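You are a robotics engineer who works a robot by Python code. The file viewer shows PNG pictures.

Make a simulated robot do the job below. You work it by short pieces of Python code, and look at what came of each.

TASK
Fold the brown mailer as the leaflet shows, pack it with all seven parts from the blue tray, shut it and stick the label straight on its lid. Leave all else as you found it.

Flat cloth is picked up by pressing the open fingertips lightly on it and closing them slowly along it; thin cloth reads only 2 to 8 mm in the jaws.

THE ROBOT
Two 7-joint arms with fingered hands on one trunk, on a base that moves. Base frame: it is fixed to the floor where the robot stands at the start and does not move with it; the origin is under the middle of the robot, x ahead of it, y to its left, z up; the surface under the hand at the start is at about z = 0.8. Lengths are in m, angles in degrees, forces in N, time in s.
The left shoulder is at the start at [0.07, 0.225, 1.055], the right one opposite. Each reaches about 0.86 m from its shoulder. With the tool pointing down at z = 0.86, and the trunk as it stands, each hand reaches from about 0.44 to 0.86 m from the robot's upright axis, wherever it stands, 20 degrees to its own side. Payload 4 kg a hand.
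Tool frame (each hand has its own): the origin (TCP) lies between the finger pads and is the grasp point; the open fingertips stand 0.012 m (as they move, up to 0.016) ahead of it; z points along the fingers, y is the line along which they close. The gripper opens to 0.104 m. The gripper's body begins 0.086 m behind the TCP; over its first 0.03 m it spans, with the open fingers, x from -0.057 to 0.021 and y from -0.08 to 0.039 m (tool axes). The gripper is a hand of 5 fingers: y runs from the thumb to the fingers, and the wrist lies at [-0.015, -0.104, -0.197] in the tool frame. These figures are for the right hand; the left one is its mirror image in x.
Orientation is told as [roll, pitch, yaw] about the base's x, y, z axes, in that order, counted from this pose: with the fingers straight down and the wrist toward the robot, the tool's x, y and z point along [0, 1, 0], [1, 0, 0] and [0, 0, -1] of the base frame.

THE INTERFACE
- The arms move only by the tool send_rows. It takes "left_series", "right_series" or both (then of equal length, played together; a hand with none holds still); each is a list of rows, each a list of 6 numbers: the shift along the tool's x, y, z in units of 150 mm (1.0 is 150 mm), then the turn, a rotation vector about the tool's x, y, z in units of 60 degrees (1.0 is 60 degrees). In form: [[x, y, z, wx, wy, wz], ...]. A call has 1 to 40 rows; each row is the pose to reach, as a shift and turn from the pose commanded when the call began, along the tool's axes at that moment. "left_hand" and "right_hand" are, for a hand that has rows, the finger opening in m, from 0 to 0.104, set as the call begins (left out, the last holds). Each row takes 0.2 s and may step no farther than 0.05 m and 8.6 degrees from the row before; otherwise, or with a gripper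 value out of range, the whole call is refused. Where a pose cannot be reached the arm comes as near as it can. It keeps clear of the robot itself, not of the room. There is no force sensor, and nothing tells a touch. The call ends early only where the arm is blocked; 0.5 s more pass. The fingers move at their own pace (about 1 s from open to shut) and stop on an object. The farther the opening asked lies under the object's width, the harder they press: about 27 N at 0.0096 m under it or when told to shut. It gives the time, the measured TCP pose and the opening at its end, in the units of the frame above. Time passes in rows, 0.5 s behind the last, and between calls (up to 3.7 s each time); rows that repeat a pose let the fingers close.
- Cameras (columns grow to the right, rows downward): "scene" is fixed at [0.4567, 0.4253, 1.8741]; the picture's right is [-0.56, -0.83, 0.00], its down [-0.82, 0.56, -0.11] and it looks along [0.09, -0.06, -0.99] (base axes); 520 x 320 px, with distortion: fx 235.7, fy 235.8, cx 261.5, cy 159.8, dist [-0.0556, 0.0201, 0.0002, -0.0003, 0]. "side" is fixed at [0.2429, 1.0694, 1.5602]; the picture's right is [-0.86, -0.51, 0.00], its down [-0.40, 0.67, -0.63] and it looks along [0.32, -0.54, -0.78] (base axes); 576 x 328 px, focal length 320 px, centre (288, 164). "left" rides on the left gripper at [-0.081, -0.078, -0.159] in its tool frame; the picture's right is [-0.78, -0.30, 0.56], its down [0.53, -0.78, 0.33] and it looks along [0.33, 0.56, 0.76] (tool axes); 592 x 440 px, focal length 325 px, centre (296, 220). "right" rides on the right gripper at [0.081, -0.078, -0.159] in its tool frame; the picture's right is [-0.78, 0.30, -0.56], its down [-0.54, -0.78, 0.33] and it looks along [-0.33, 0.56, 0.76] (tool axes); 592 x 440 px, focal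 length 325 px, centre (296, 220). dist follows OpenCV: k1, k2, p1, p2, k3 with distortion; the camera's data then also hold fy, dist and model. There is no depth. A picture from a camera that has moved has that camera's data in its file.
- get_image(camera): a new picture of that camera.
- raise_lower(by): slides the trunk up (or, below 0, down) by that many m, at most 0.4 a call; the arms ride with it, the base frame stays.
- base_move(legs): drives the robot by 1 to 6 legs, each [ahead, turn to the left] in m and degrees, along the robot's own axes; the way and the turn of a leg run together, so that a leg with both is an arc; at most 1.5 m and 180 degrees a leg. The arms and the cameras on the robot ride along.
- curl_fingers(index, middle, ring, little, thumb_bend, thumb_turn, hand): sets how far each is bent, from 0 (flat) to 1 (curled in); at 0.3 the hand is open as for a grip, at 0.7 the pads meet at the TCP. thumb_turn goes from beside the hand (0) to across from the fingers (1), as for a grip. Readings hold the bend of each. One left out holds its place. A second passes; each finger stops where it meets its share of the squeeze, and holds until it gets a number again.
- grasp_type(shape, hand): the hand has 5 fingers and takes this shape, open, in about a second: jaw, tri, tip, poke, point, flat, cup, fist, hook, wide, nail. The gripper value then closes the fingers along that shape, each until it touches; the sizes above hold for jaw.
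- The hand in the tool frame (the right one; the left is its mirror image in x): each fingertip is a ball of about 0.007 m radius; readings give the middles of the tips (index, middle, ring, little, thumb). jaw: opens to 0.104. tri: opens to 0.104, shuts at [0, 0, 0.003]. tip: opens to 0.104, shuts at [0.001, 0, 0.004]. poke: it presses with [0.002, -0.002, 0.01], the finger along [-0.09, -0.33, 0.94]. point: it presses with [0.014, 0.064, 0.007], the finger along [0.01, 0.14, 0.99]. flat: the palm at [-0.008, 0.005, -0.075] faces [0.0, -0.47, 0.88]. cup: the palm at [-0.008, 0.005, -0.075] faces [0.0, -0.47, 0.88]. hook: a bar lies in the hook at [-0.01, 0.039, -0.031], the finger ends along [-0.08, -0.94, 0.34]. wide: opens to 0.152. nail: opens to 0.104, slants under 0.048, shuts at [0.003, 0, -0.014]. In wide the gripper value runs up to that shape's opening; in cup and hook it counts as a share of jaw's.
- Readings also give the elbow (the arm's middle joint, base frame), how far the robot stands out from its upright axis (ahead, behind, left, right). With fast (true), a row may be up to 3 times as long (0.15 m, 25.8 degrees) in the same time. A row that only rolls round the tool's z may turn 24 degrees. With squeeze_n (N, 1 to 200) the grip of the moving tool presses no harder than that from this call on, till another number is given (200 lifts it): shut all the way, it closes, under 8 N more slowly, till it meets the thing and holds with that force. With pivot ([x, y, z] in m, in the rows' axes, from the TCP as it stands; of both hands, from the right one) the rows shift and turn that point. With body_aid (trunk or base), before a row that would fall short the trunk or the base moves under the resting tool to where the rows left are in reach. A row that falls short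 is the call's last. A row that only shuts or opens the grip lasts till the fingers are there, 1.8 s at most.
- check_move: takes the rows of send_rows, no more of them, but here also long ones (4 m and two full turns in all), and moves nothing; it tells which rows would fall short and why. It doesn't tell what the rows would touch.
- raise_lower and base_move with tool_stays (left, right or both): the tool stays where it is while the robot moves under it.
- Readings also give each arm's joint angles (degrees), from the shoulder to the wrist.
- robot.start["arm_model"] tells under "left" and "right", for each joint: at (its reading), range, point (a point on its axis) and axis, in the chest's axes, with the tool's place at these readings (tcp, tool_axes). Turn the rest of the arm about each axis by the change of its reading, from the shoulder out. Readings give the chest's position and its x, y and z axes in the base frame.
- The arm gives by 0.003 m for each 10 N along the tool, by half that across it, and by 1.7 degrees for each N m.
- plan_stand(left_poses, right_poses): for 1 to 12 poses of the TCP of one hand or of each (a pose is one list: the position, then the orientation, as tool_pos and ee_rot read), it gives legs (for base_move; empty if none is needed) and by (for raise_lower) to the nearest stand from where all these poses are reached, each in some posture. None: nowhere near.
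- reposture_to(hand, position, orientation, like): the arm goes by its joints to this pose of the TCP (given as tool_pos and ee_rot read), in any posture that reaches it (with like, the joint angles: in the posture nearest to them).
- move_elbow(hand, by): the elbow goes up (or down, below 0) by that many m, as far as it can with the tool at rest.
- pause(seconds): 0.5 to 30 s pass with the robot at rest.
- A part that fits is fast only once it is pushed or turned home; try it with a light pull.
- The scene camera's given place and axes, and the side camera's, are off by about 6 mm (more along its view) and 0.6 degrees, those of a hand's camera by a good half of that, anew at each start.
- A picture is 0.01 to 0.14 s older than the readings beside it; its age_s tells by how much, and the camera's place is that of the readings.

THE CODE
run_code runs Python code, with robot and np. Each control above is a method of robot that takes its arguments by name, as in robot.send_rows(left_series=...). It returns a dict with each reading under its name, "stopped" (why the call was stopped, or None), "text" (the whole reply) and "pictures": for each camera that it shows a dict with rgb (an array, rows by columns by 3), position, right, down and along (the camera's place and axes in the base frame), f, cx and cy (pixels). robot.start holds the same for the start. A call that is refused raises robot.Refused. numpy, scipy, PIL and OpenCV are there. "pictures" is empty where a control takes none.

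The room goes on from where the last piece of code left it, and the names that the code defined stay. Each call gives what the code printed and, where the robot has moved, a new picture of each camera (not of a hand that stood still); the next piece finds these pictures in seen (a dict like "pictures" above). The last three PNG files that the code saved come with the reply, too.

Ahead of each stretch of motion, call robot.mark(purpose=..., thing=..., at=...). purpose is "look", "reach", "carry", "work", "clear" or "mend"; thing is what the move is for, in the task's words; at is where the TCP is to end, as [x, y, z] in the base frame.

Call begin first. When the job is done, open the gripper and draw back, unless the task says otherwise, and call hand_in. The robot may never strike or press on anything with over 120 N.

Request:
begin()

```text
The code runs in /workdir/runs/start0.
time_s: 0.0
left_tool_pos: [0.3193, 0.3971, 0.9914]
left_ee_rot: [0.1, 0.0, 0.0]
left_finger_gap: 0.1036
left_shape: jaw
left_bend: [0.3, 0.3, 0.3, 0.3, 0.3, 0.97]
left_fingertips: [[-0.0053, 0.0578, 0.0037], [0.0109, 0.0589, 0.004], [0.0279, 0.0596, 0.0004], [0.0432, 0.0572, -0.0191], [-0.0004, -0.0595, 0.0019]]
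left_joint angles: [-4.3, 67.3, 56.8, 137.2, 87.8, -111.2, 29.4]
left_elbow: [0.0743, 0.5346, 0.9413]
right_tool_pos: [0.6172, 0.0059, 0.9393]
right_ee_rot: [0.0, 0.1, 0.0]
right_finger_gap: 0.1036
right_shape: jaw
right_bend: [0.3, 0.3, 0.3, 0.3, 0.3, 0.97]
right_fingertips: [[0.0058, 0.0573, 0.0026], [-0.0106, 0.0589, 0.0039], [-0.0274, 0.0585, 0.0004], [-0.043, 0.0575, -0.0191], [0.0001, -0.0591, 0.0024]]
right_joint angles: [63.3, -5.2, -34.0, 85.0, 11.0, -109.4, 36.6]
right_elbow: [0.3671, -0.1851, 0.9213]
trunk travel left (down, up): [-0.55, 0.39]
robot x, y, heading: [0.0001, -0.0009, -0.1]
stands out: [0.693, 0.27, 0.609, 0.308]
chest position: [0.0007, 0.0002, 1.0556]
chest axes: [[1.0, 0.0, -0.0001], [0.0, 1.0, -0.0002], [0.0001, 0.0002, 1.0]]
at 0 s; pictures: scene, right, left, side
```

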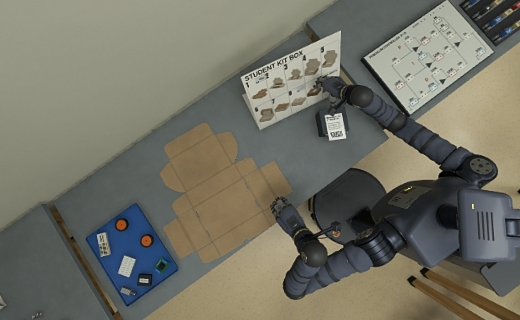

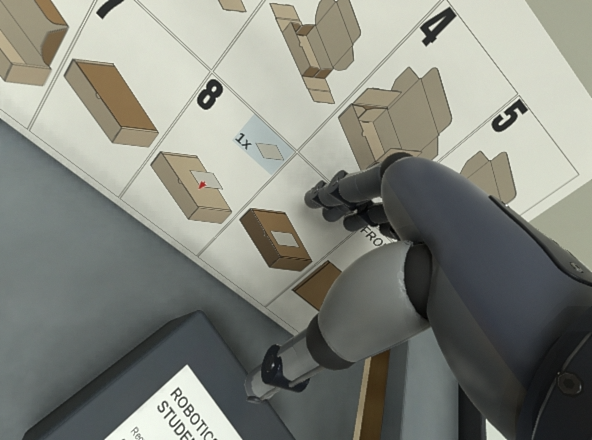

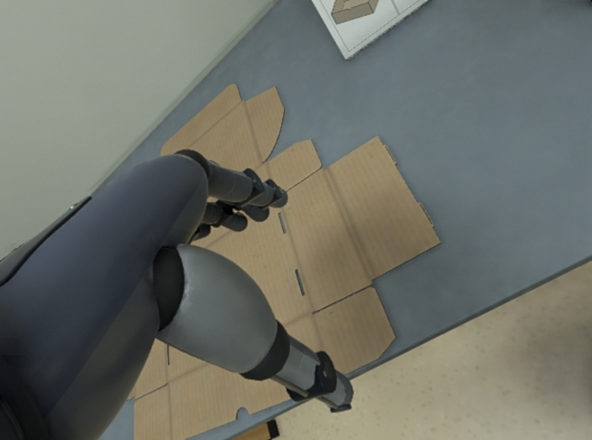

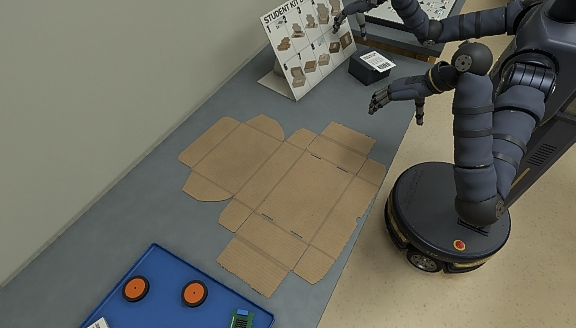

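```python
from PIL import Image
import cv2, json
S=robot.start
for k,v in S.items():
    if k not in('pictures','text'):
        print(k, v)
P=S['pictures']
for k,v in P.items():
    print(k,{a:(b if a!='rgb' else b.shape) for a,b in v.items()})
def up(rgb,name,box=None,s=3):
    im=Image.fromarray(np.asarray(rgb).astype(np.uint8))
    if box: im=im.crop(box)
    im=im.resize((int(im.width*s),int(im.height*s)),Image.BICUBIC)
    im.save(name)
up(P['scene']['rgb'],'scene.png',s=3)
up(P['side']['rgb'],'side.png',s=3)
up(P['right']['rgb'],'right.png',s=2.5)
```

```text
stopped None
time_s 0.0
left_tool_pos [0.3193, 0.3971, 0.9914]
left_ee_rot [0.1, 0.0, 0.0]
left_finger_gap 0.1036
left_shape jaw
left_bend [0.3, 0.3, 0.3, 0.3, 0.3, 0.97]
left_fingertips [[-0.0053, 0.0578, 0.0037], [0.0109, 0.0589, 0.004], [0.0279, 0.0596, 0.0004], [0.0432, 0.0572, -0.0191], [-0.0004, -0.0595, 0.0019]]
left_joint angles [-4.3, 67.3, 56.8, 137.2, 87.8, -111.2, 29.4]
left_elbow [0.0743, 0.5346, 0.9413]
right_tool_pos [0.6172, 0.0059, 0.9393]
right_ee_rot [0.0, 0.1, 0.0]
right_finger_gap 0.1036
right_shape jaw
right_bend [0.3, 0.3, 0.3, 0.3, 0.3, 0.97]
right_fingertips [[0.0058, 0.0573, 0.0026], [-0.0106, 0.0589, 0.0039], [-0.0274, 0.0585, 0.0004], [-0.043, 0.0575, -0.0191], [0.0001, -0.0591, 0.0024]]
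right_joint angles [63.3, -5.2, -34.0, 85.0, 11.0, -109.4, 36.6]
right_elbow [0.3671, -0.1851, 0.9213]
trunk travel left (down, up) [-0.55, 0.39]
robot x, y, heading [0.0001, -0.0009, -0.1]
stands out [0.693, 0.27, 0.609, 0.308]
chest position [0.0007, 0.0002, 1.0556]
chest axes [[1.0, 0.0, -0.0001], [0.0, 1.0, -0.0002], [0.0001, 0.0002, 1.0]]
arm_model {'left': {'at': [-4.27, 67.3, 56.81, 137.2, 87.78, -111.21, 29.4], 'range': [[-66.0, 170.0], [-23.0, 147.0], [-147.0, 147.0], [2.0, 144.0], [-164.0, 164.0], [-115.0, 115.0], [-172.0, 172.0]], 'point': [[0.0699, 0.1548, 0.0001], [0.0699, 0.2248, 0.0001], [0.067, 0.3161, -0.038], [0.0725, 0.5357, -0.1122], [0.1237, 0.5076, -0.0296], [0.2145, 0.4111, 0.1344], [0.2476, 0.4111, 0.0904]], 'axis': [[0.0, -1.0, -0.0002], [0.9972, 0.0, -0.0743], [0.0287, -0.9226, 0.3846], [0.7971, -0.2111, -0.5658], [-0.4309, 0.4577, -0.7777], [-0.392, -0.8712, -0.2955], [-0.6019, -0.0001, 0.7986]], 'slides': [False, False, False, False, False, False, False], 'tcp': [0.3189, 0.3961, -0.0629], 'tool_axes': [[0.0, 1.0, 0.0001], [1.0, 0.0, 0.0001], [0.0001, 0.0001, -1.0]]}, 'right': {'at': [63.27, -5.16, -33.99, 84.97, 11.04, -109.4, 36.57], 'range': [[-66.0, 170.0], [-23.0, 147.0], [-147.0, 147.0], [2.0, 144.0], [-164.0, 164.0], [-115.0, 115.0], [-172.0, 172.0]], 'point': [[0.0699, -0.1552, 0.0], [0.0699, -0.2252, 0.0], [0.1579, -0.2163, -0.0443], [0.37, -0.1844, -0.1325], [0.4273, -0.1278, -0.0712], [0.5125, -0.0092, 0.0808], [0.5457, -0.0092, 0.0369]], 'axis': [[0.0, -1.0, -0.0002], [-0.4497, 0.0002, -0.8932], [0.8896, 0.09, -0.4479], [0.318, -0.8259, 0.4656], [0.4046, 0.5624, 0.7211], [0.4763, -0.8028, 0.3588], [0.6019, 0.0001, -0.7986]], 'slides': [False, False, False, False, False, False, False], 'tcp': [0.617, 0.0058, -0.1164], 'tool_axes': [[-0.0005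, 1.0, -0.0002], [1.0, 0.0005, 0.0001], [0.0001, -0.0002, -1.0]]}}
scene {'position': array([0.4567, 0.4253, 1.8741]), 'right': array([-0.5645, -0.8254,  0.    ]), 'down': array([-0.8201,  0.5609, -0.1128]), 'along': array([ 0.0931, -0.0637, -0.9936]), 'f': 235.7, 'cx': 261.5, 'cy': 159.8, 'fy': 235.8, 'dist': array([-0.0556,  0.0201,  0.0002, -0.0003,  0.    ]), 'model': 'radial', 'age_s': 0.036, 'rgb': (320, 520, 3)}
right {'position': array([0.5382, 0.0884, 1.0968]), 'right': array([ 0.2958, -0.7759,  0.5572]), 'down': array([-0.7769, -0.5348, -0.3323]), 'along': array([ 0.5558, -0.3346, -0.761 ]), 'f': 324.8, 'cx': 296.0, 'cy': 220.0, 'age_s': 0.043, 'rgb': (440, 592, 3)}
left {'position': array([0.2402, 0.3153, 1.15  ]), 'right': array([-0.2952, -0.7769, -0.5561]), 'down': array([-0.7774,  0.5337, -0.3329]), 'along': array([ 0.5553,  0.3341, -0.7616]), 'f': 324.8, 'cx': 296.0, 'cy': 220.0, 'age_s': 0.046, 'rgb': (440, 592, 3)}
side {'position': array([0.2429, 1.0694, 1.5602]), 'right': array([-0.8598, -0.5107,  0.    ]), 'down': array([-0.3968,  0.6681, -0.6295]), 'along': array([ 0.3215, -0.5412, -0.777 ]), 'f': 320.3, 'cx': 288.0, 'cy': 164.0, 'age_s': 0.034, 'rgb': (328, 576, 3)}
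at 0 s; pictures: scene.png, side.png, right.png
```

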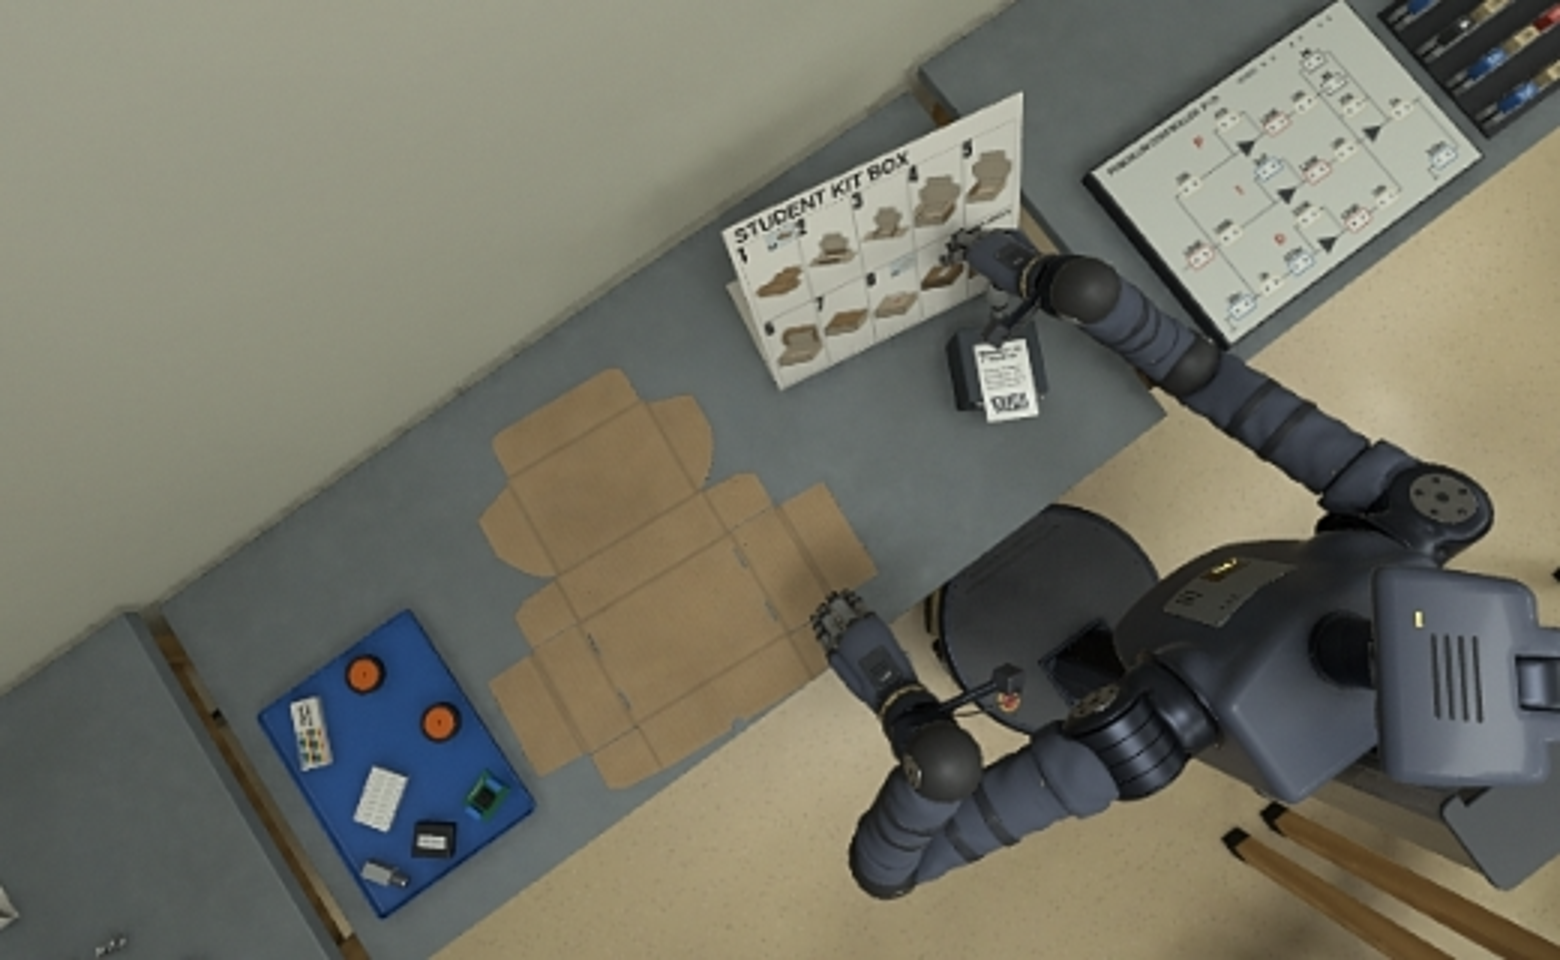

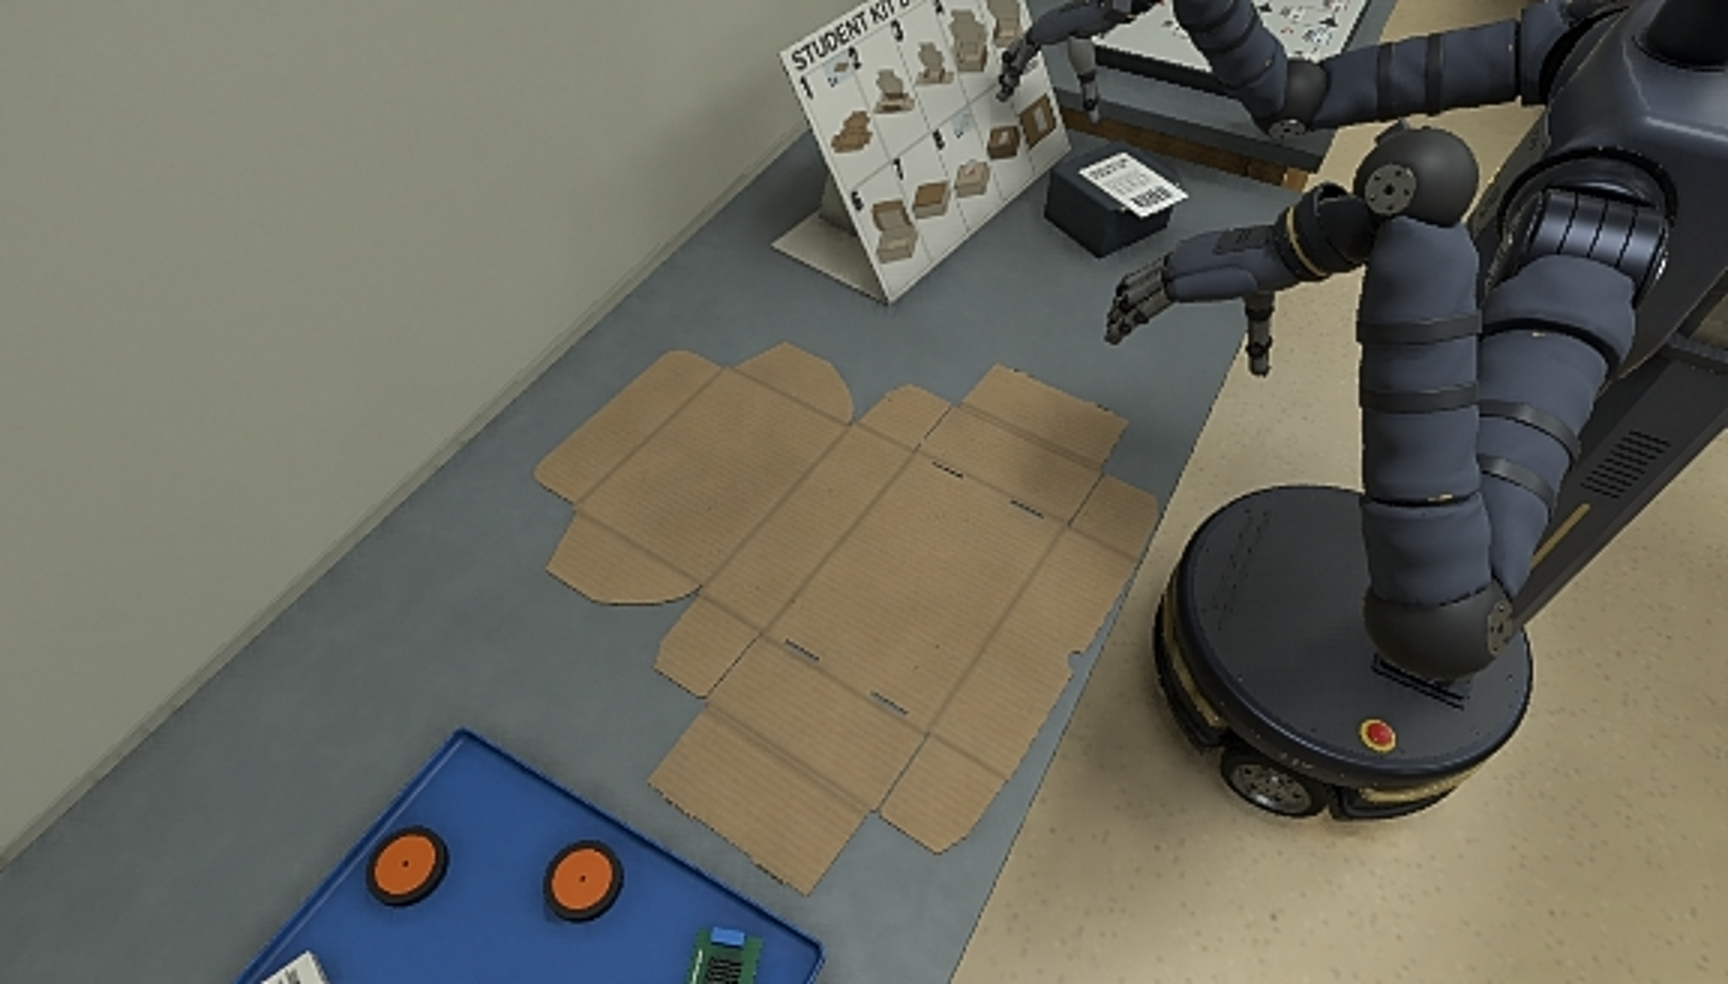

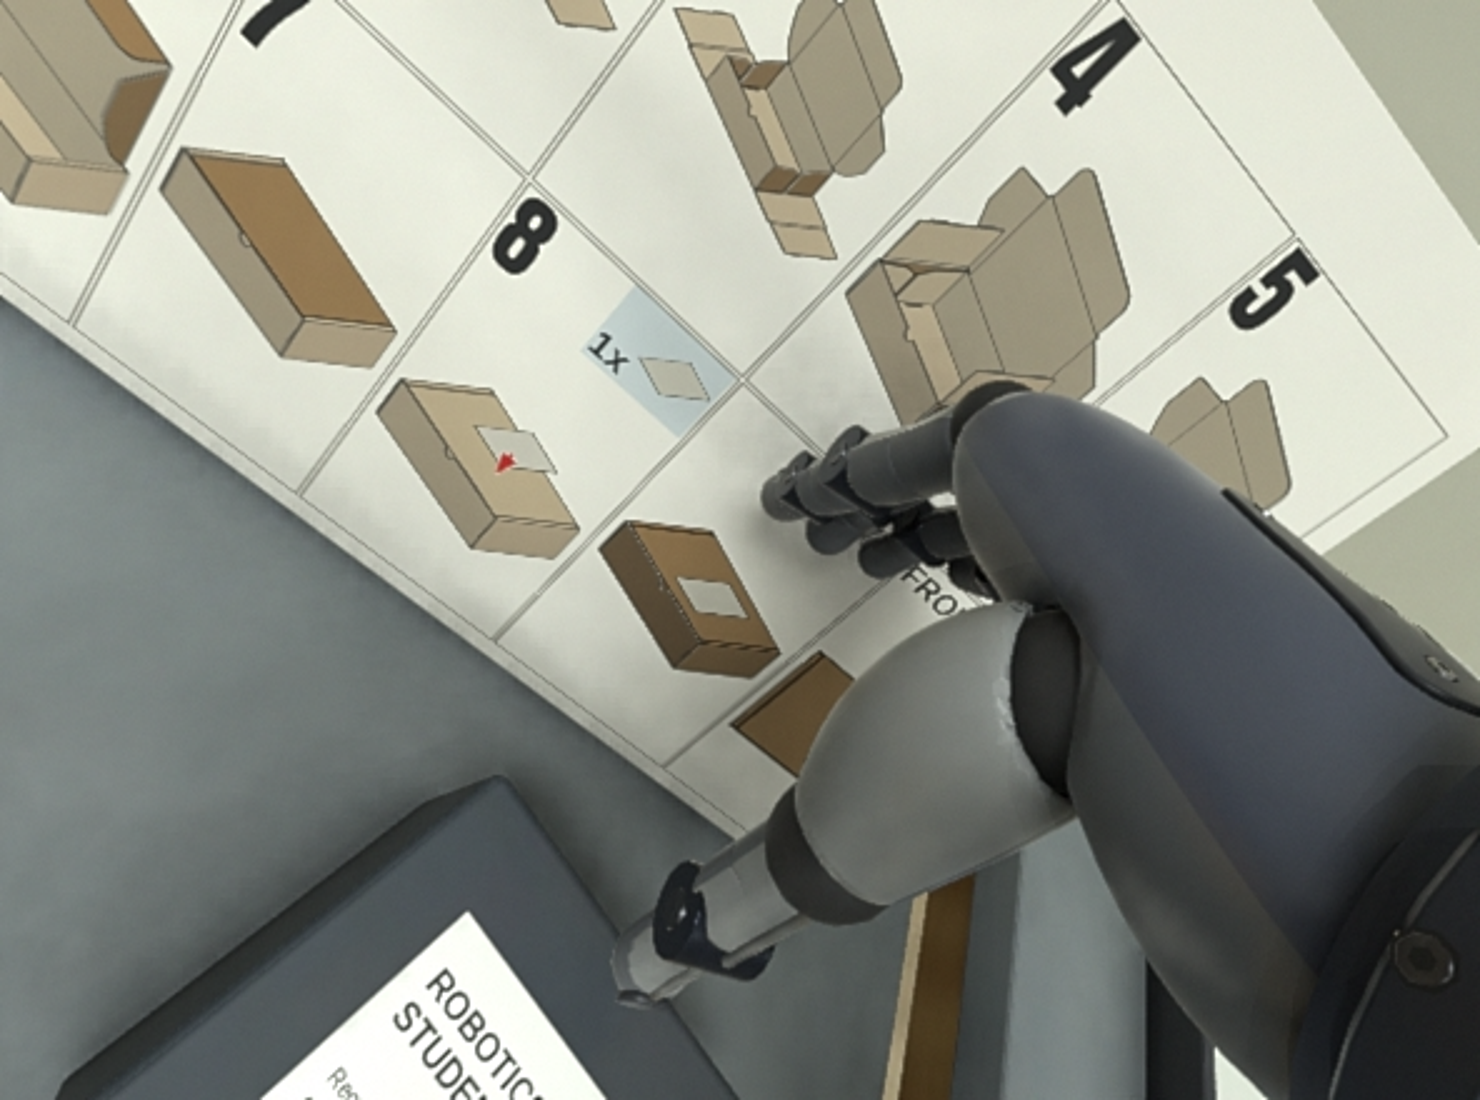

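```python
from scipy.spatial.transform import Rotation as Rot
def proj(c,X):
    X=np.asarray(X,float); d=X-np.asarray(c['position'])
    x=d@np.asarray(c['right']); y=d@np.asarray(c['down']); z=d@np.asarray(c['along'])
    x=x/z;y=y/z
    if 'dist' in c and c['dist'] is not None:
        k1,k2,p1,p2,k3=c['dist']; r2=x*x+y*y
        f=1+k1*r2+k2*r2*r2+k3*r2**3
        x,y=x*f+2*p1*x*y+p2*(r2+2*x*x), y*f+p1*(r2+2*y*y)+2*p2*x*y
    return np.stack([c['f']*x+c['cx'],c.get('fy',c['f'])*y+c['cy']],-1)
def ray(c,u,v):
    x=(u-c['cx'])/c['f']; y=(v-c['cy'])/c.get('fy',c['f'])
    if 'dist' in c and c['dist'] is not None:
        p=cv2.undistortPoints(np.array([[[x,y]]],float),np.eye(3),np.asarray(c['dist'],float))[0,0]; x,y=p
    d=x*np.asarray(c['right'])+y*np.asarray(c['down'])+np.asarray(c['along'])
    return np.asarray(c['position'],float),d/np.linalg.norm(d)
def onz(c,u,v,z=0.8):
    o,d=ray(c,u,v); return o+d*(z-o[2])/d[2]
def tri(obs):
    A=np.zeros((3,3));b=np.zeros(3);R=[]
    for c,u,v in obs:
        o,d=ray(c,u,v);M=np.eye(3)-np.outer(d,d);A+=M;b+=M@o;R.append((o,M))
    X=np.linalg.solve(A,b)
    return X,[round(float(np.linalg.norm(M@(X-o))),4) for o,M in R]
def avg(cam,n=8):
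    L=[robot.get_image(camera=cam)['pictures'][cam] for i in range(n)]
    c=dict(L[-1]); c['rgb']=np.mean([l['rgb'].astype(float) for l in L],0).round().astype(np.uint8); return c
def ortho(c,x0,x1,y0,y1,z=0.8,res=0.001,grid=0.05,name=None):
    # up = +x, left = +y
    xs=np.arange(x1,x0,-res); ys=np.arange(y1,y0,-res)
    X=np.stack(np.broadcast_arrays(xs[:,None],ys[None,:],z),-1)
    uv=proj(c,X).astype(np.float32)
    im=cv2.remap(c['rgb'],uv[...,0],uv[...,1],cv2.INTER_CUBIC)
    im=np.ascontiguousarray(im)
    if grid:
        for x in np.arange(np.ceil(x0/grid)*grid,x1,grid):
            r=int(round((x1-x)/res)); cv2.line(im,(0,r),(12,r),(255,255,0),1); cv2.putText(im,'%.2f'%x,(14,r+4),0,0.4,(255,255,0),1)
            for y in np.arange(np.ceil(y0/grid)*grid,y1,grid):
                q=int(round((y1-y)/res)); cv2.drawMarker(im,(q,r),(255,255,0),cv2.MARKER_CROSS,5,1)
        for y in np.arange(np.ceil(y0/grid)*grid,y1,grid):
            q=int(round((y1-y)/res)); cv2.putText(im,'%.2f'%y,(q-15,12),0,0.4,(255,255,0),1)
    if name: Image.fromarray(im).save(name)
    return im
C0={k:avg(k) for k in ['scene','side','left','right']}
print(robot.get_image(camera='side')['text'])
ortho(C0['scene'],0.25,1.0,-0.25,1.35,name='o_scene.png')
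ortho(C0['side'],0.25,1.0,-0.25,1.35,name='o_side.png')
ortho(C0['left'],0.25,1.0,-0.25,1.35,name='o_left.png');
```

```text
taken
at 0 s; pictures: o_scene.png, o_side.png, o_left.png
```

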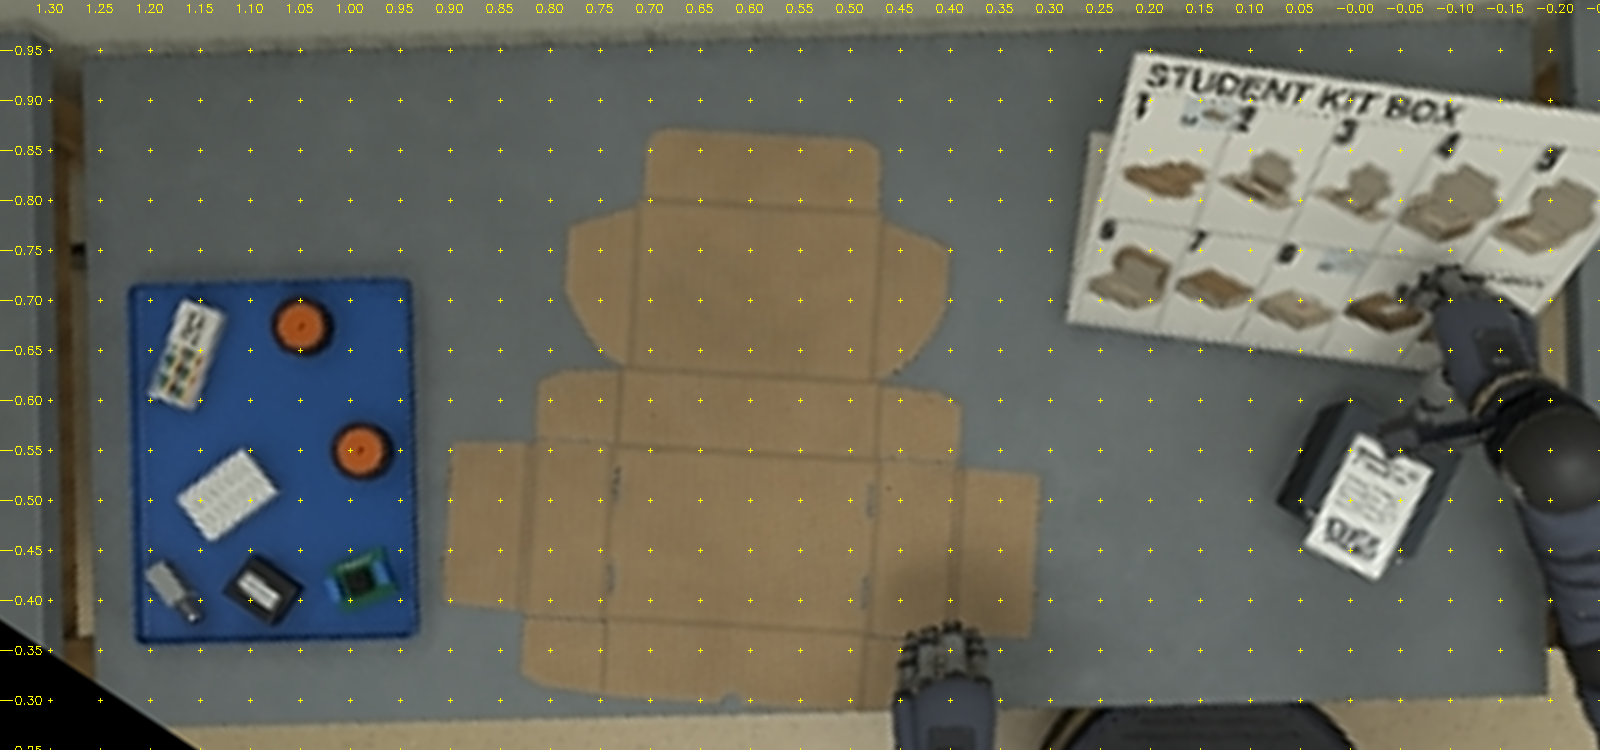

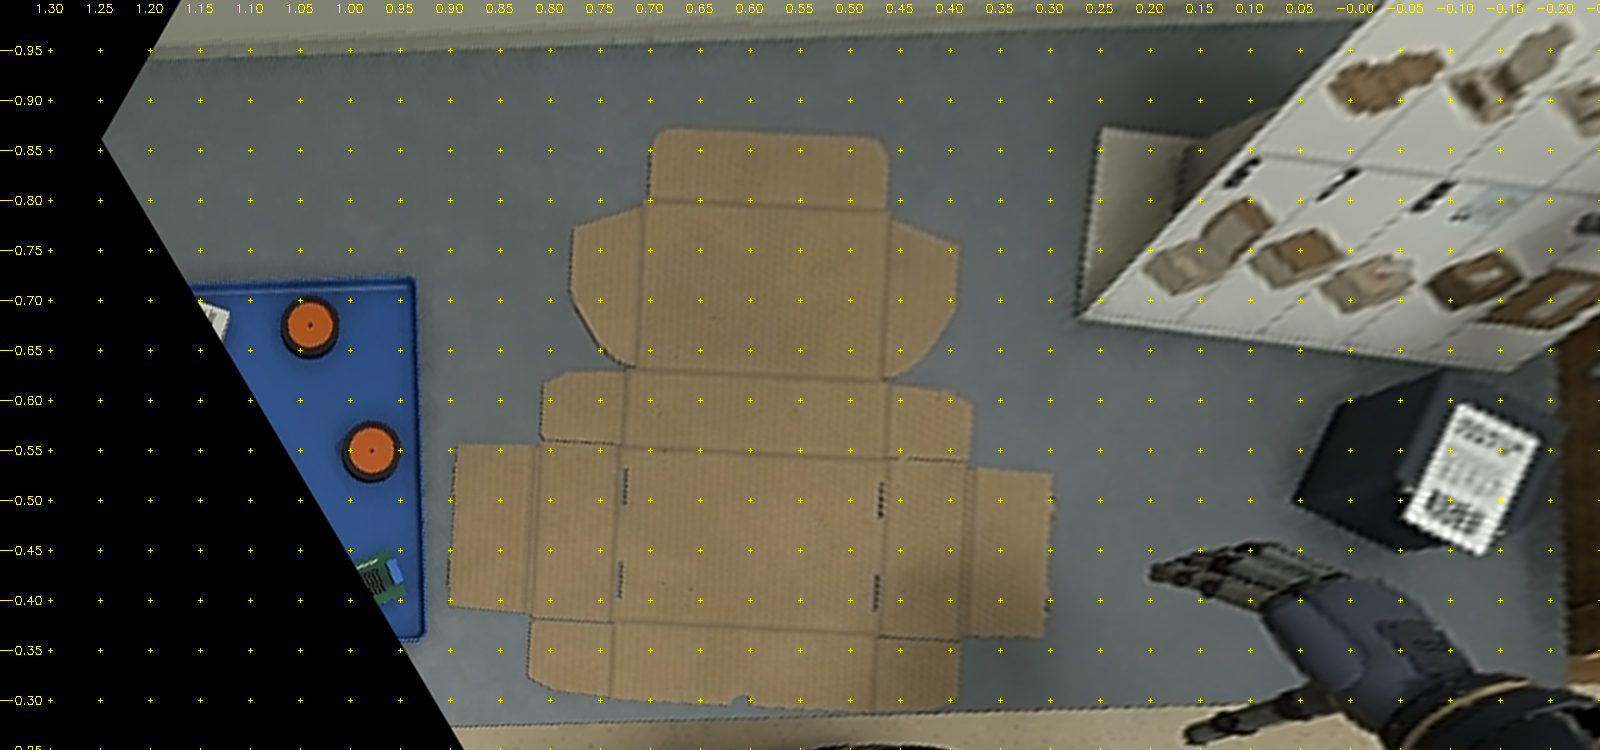

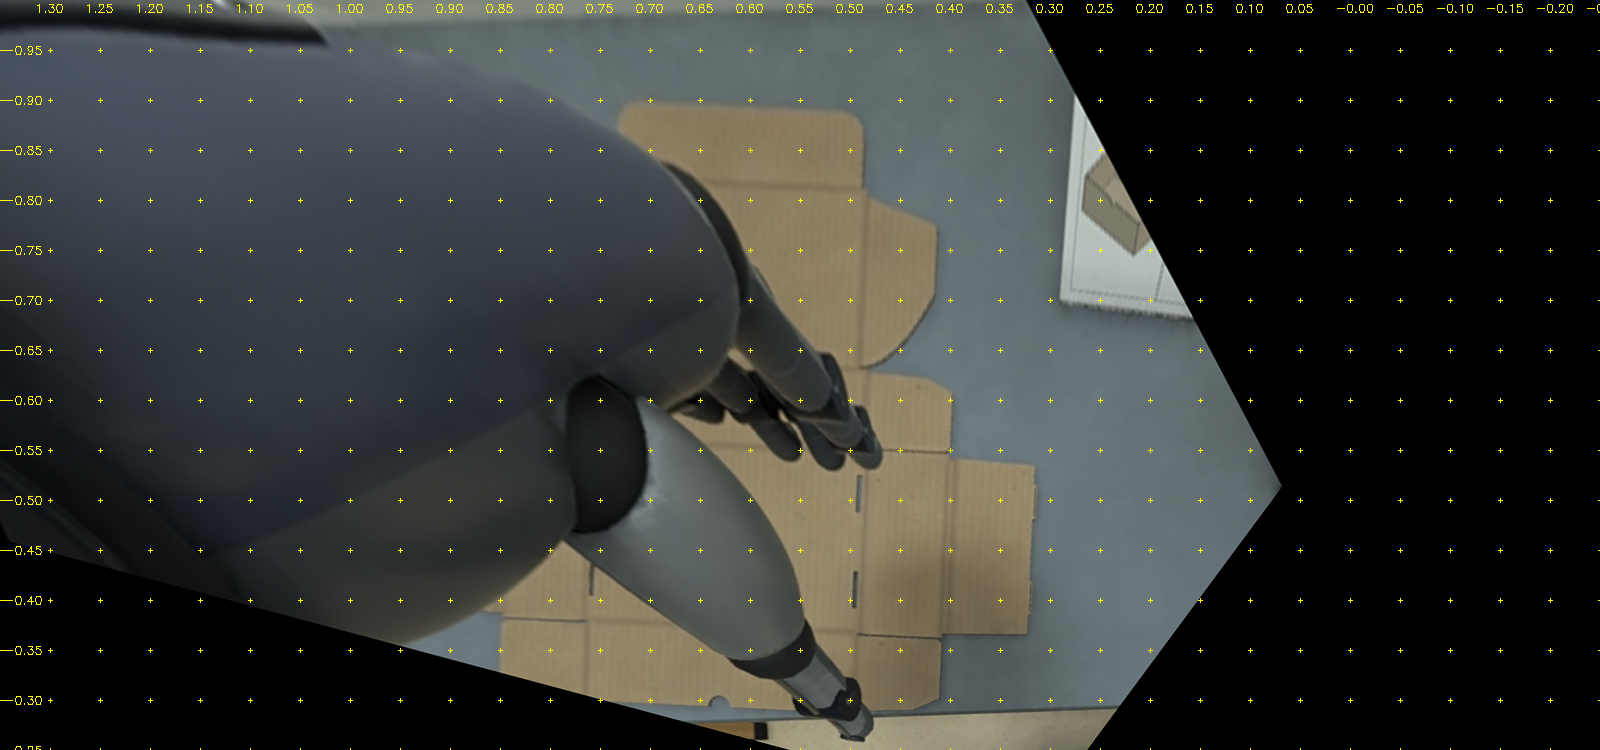

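```python
def upg(c,name,box=None,s=4,step=20,pts=None):
    rgb=c['rgb'] if isinstance(c,dict) else c
    if box is None: box=(0,0,rgb.shape[1],rgb.shape[0])
    im=Image.fromarray(rgb).crop(box); im=im.resize((int(im.width*s),int(im.height*s)),Image.LANCZOS)
    a=np.array(im)
    if step:
        for u in range((box[0]//step+1)*step,box[2],step):
            q=int((u-box[0]+0.5)*s); cv2.line(a,(q,0),(q,8),(255,255,0),1); cv2.putText(a,str(u),(q-12,20),0,0.4,(255,255,0),1)
        for v in range((box[1]//step+1)*step,box[3],step):
            r=int((v-box[1]+0.5)*s); cv2.line(a,(0,r),(8,r),(255,255,0),1); cv2.putText(a,str(v),(10,r+4),0,0.4,(255,255,0),1)
    if pts is not None:
        for p in np.asarray(pts).reshape(-1,2):
            cv2.drawMarker(a,(int((p[0]-box[0]+0.5)*s),int((p[1]-box[1]+0.5)*s)),(255,0,0),cv2.MARKER_CROSS,9,1)
    Image.fromarray(a).save(name)
upg(C0['scene'],'a.png',(230,20,360,150),9,10)
upg(C0['side'],'b.png',(245,0,405,110),9,10)
upg(C0['left'],'c.png',None,2.5,20)
```

```text
at 0 s; pictures: a.png, b.png, c.png
```

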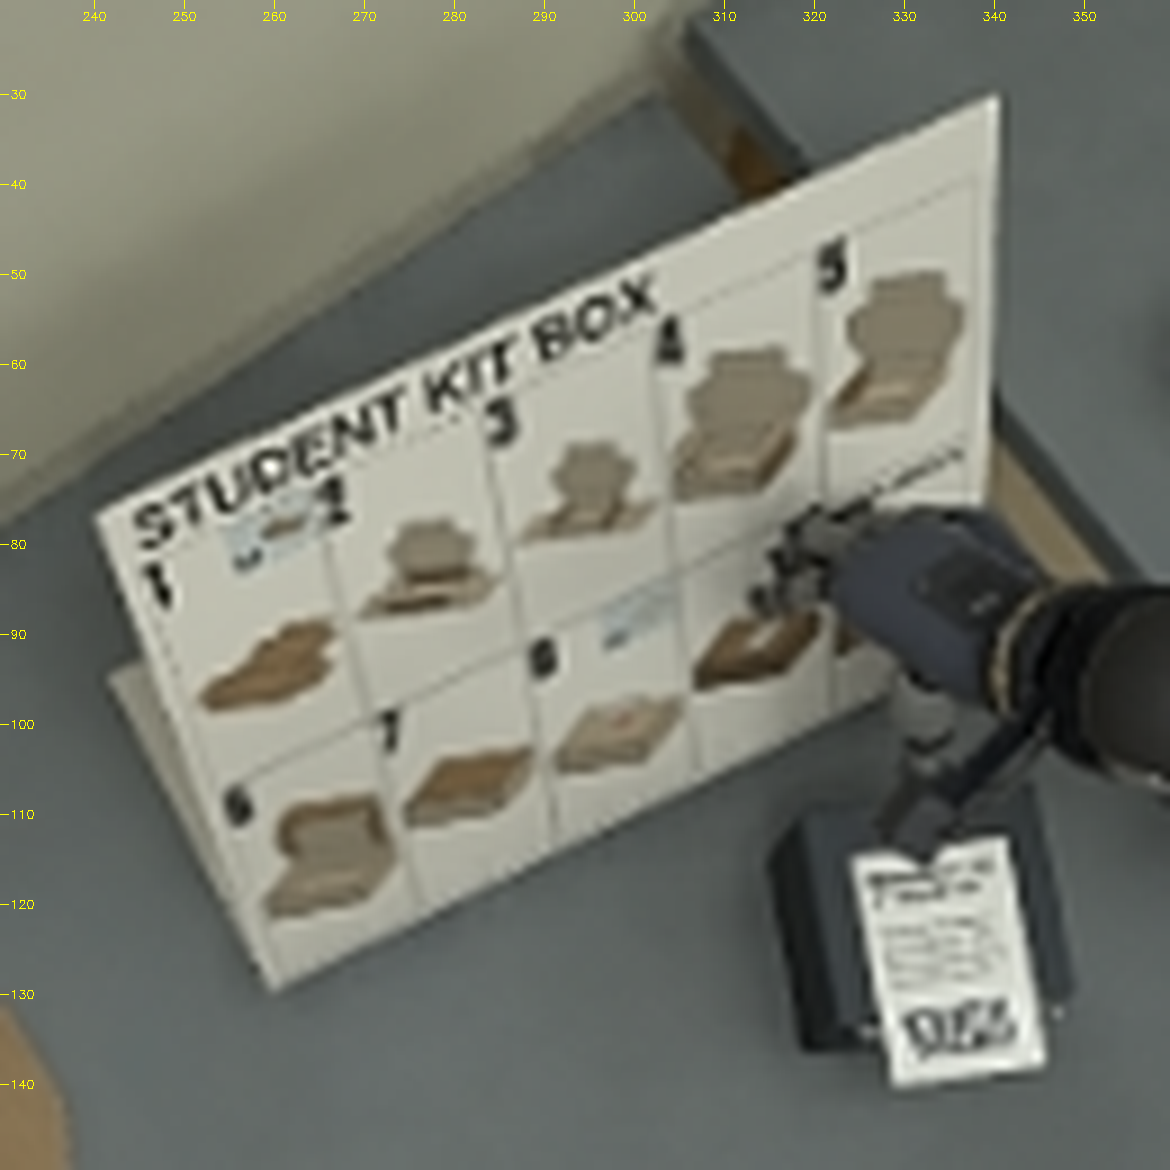

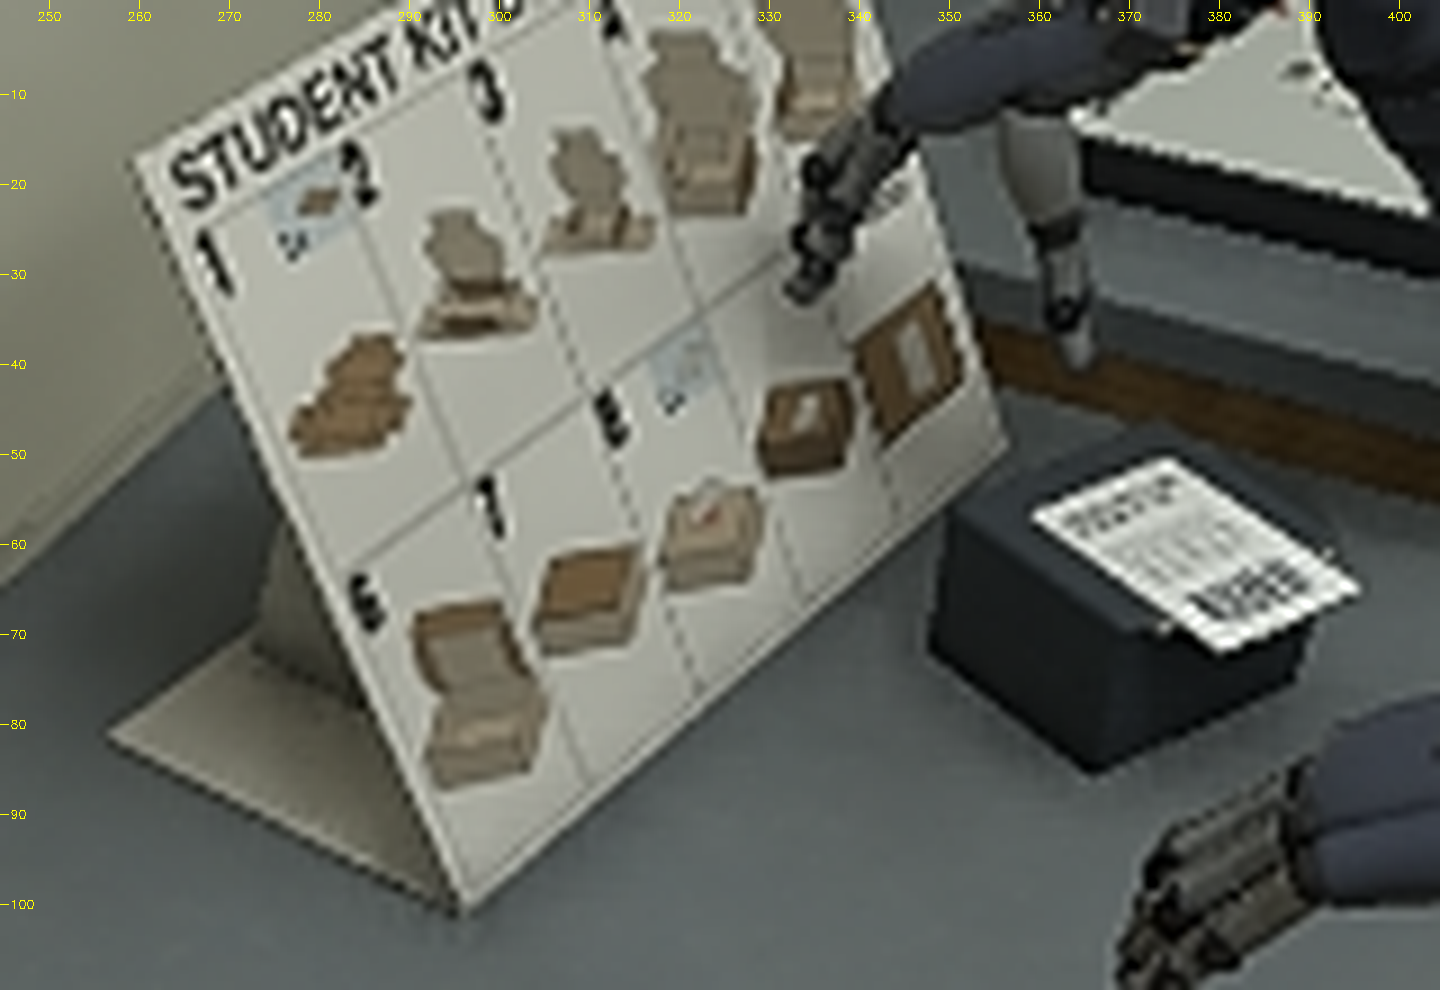

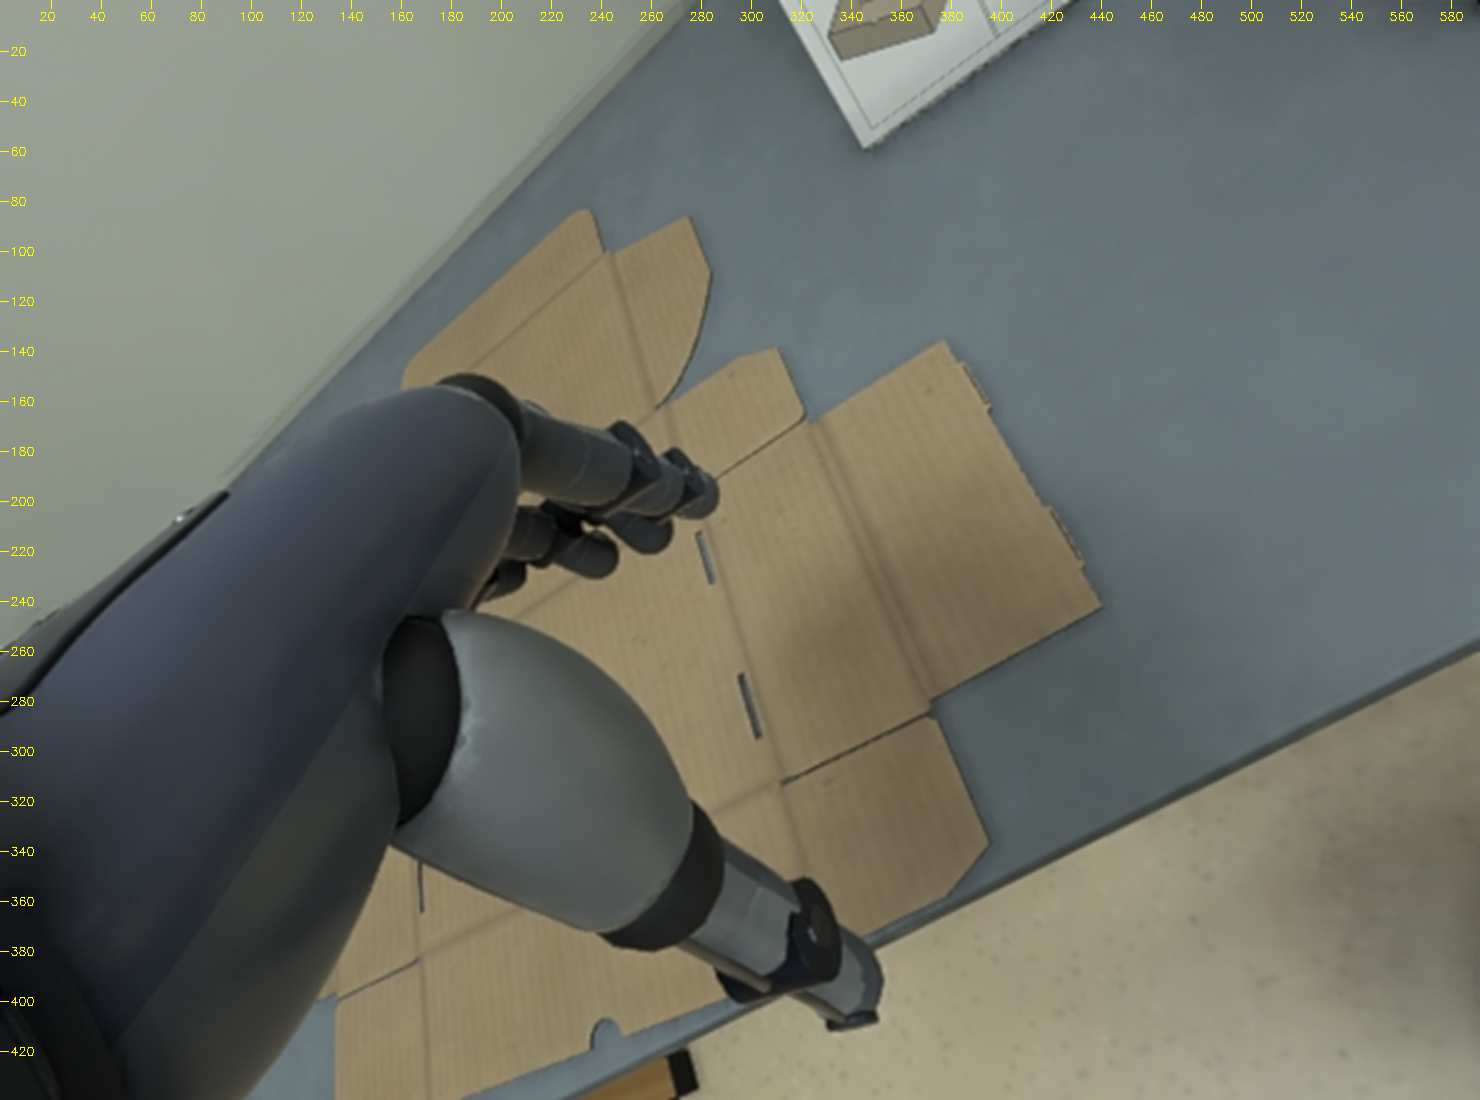

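```python
sc,sd,lf,rt=C0['scene'],C0['side'],C0['left'],C0['right']
A,e=tri([(sc,259.8,129.7),(sd,296.3,100.8),(lf,345.5,58.5)]);print('leaf BL',A,e)
B,e=tri([(sc,240,76.5),(sd,259.3,17)]);print('leaf TL',B,e)
# bottom right only side; top right only scene
BR=onz(sd,356.5,49,A[2]);print(BR)
u=(BR-A)/np.linalg.norm(BR-A); v=B-A; print(np.linalg.norm(BR-A),np.linalg.norm(v),u@v)
v=v-u*(u@v); H=np.linalg.norm(v); v/=H
def planeimg(c,O,u,v,a0,a1,b0,b1,res):
    aa=np.arange(a0,a1,res); bb=np.arange(b1,b0,-res)
    X=O+aa[None,:,None]*u+bb[:,None,None]*v
    uv=proj(c,X).astype(np.float32)
    return cv2.remap(c['rgb'],uv[...,0],uv[...,1],cv2.INTER_CUBIC)
Image.fromarray(planeimg(rt,A,u,v,-0.01,0.46,-0.01,0.33,0.0003)).save('a.png')
upg(sd,'b.png',(170,105,395,305),6,10)
upg(sc,'c.png',(150,115,300,270),8,10)
```

```text
leaf BL [0.67341991 0.28889776 0.8196558 ] [0.003, 0.0021, 0.0026]
leaf TL [0.82376681 0.26750186 1.07221696] [0.0003, 0.0003]
[ 0.61934825 -0.12718583  0.8196558 ]
0.4195822857058384 0.29470173892702567 0.001842244144819377
at 0 s; pictures: a.png, b.png, c.png
```

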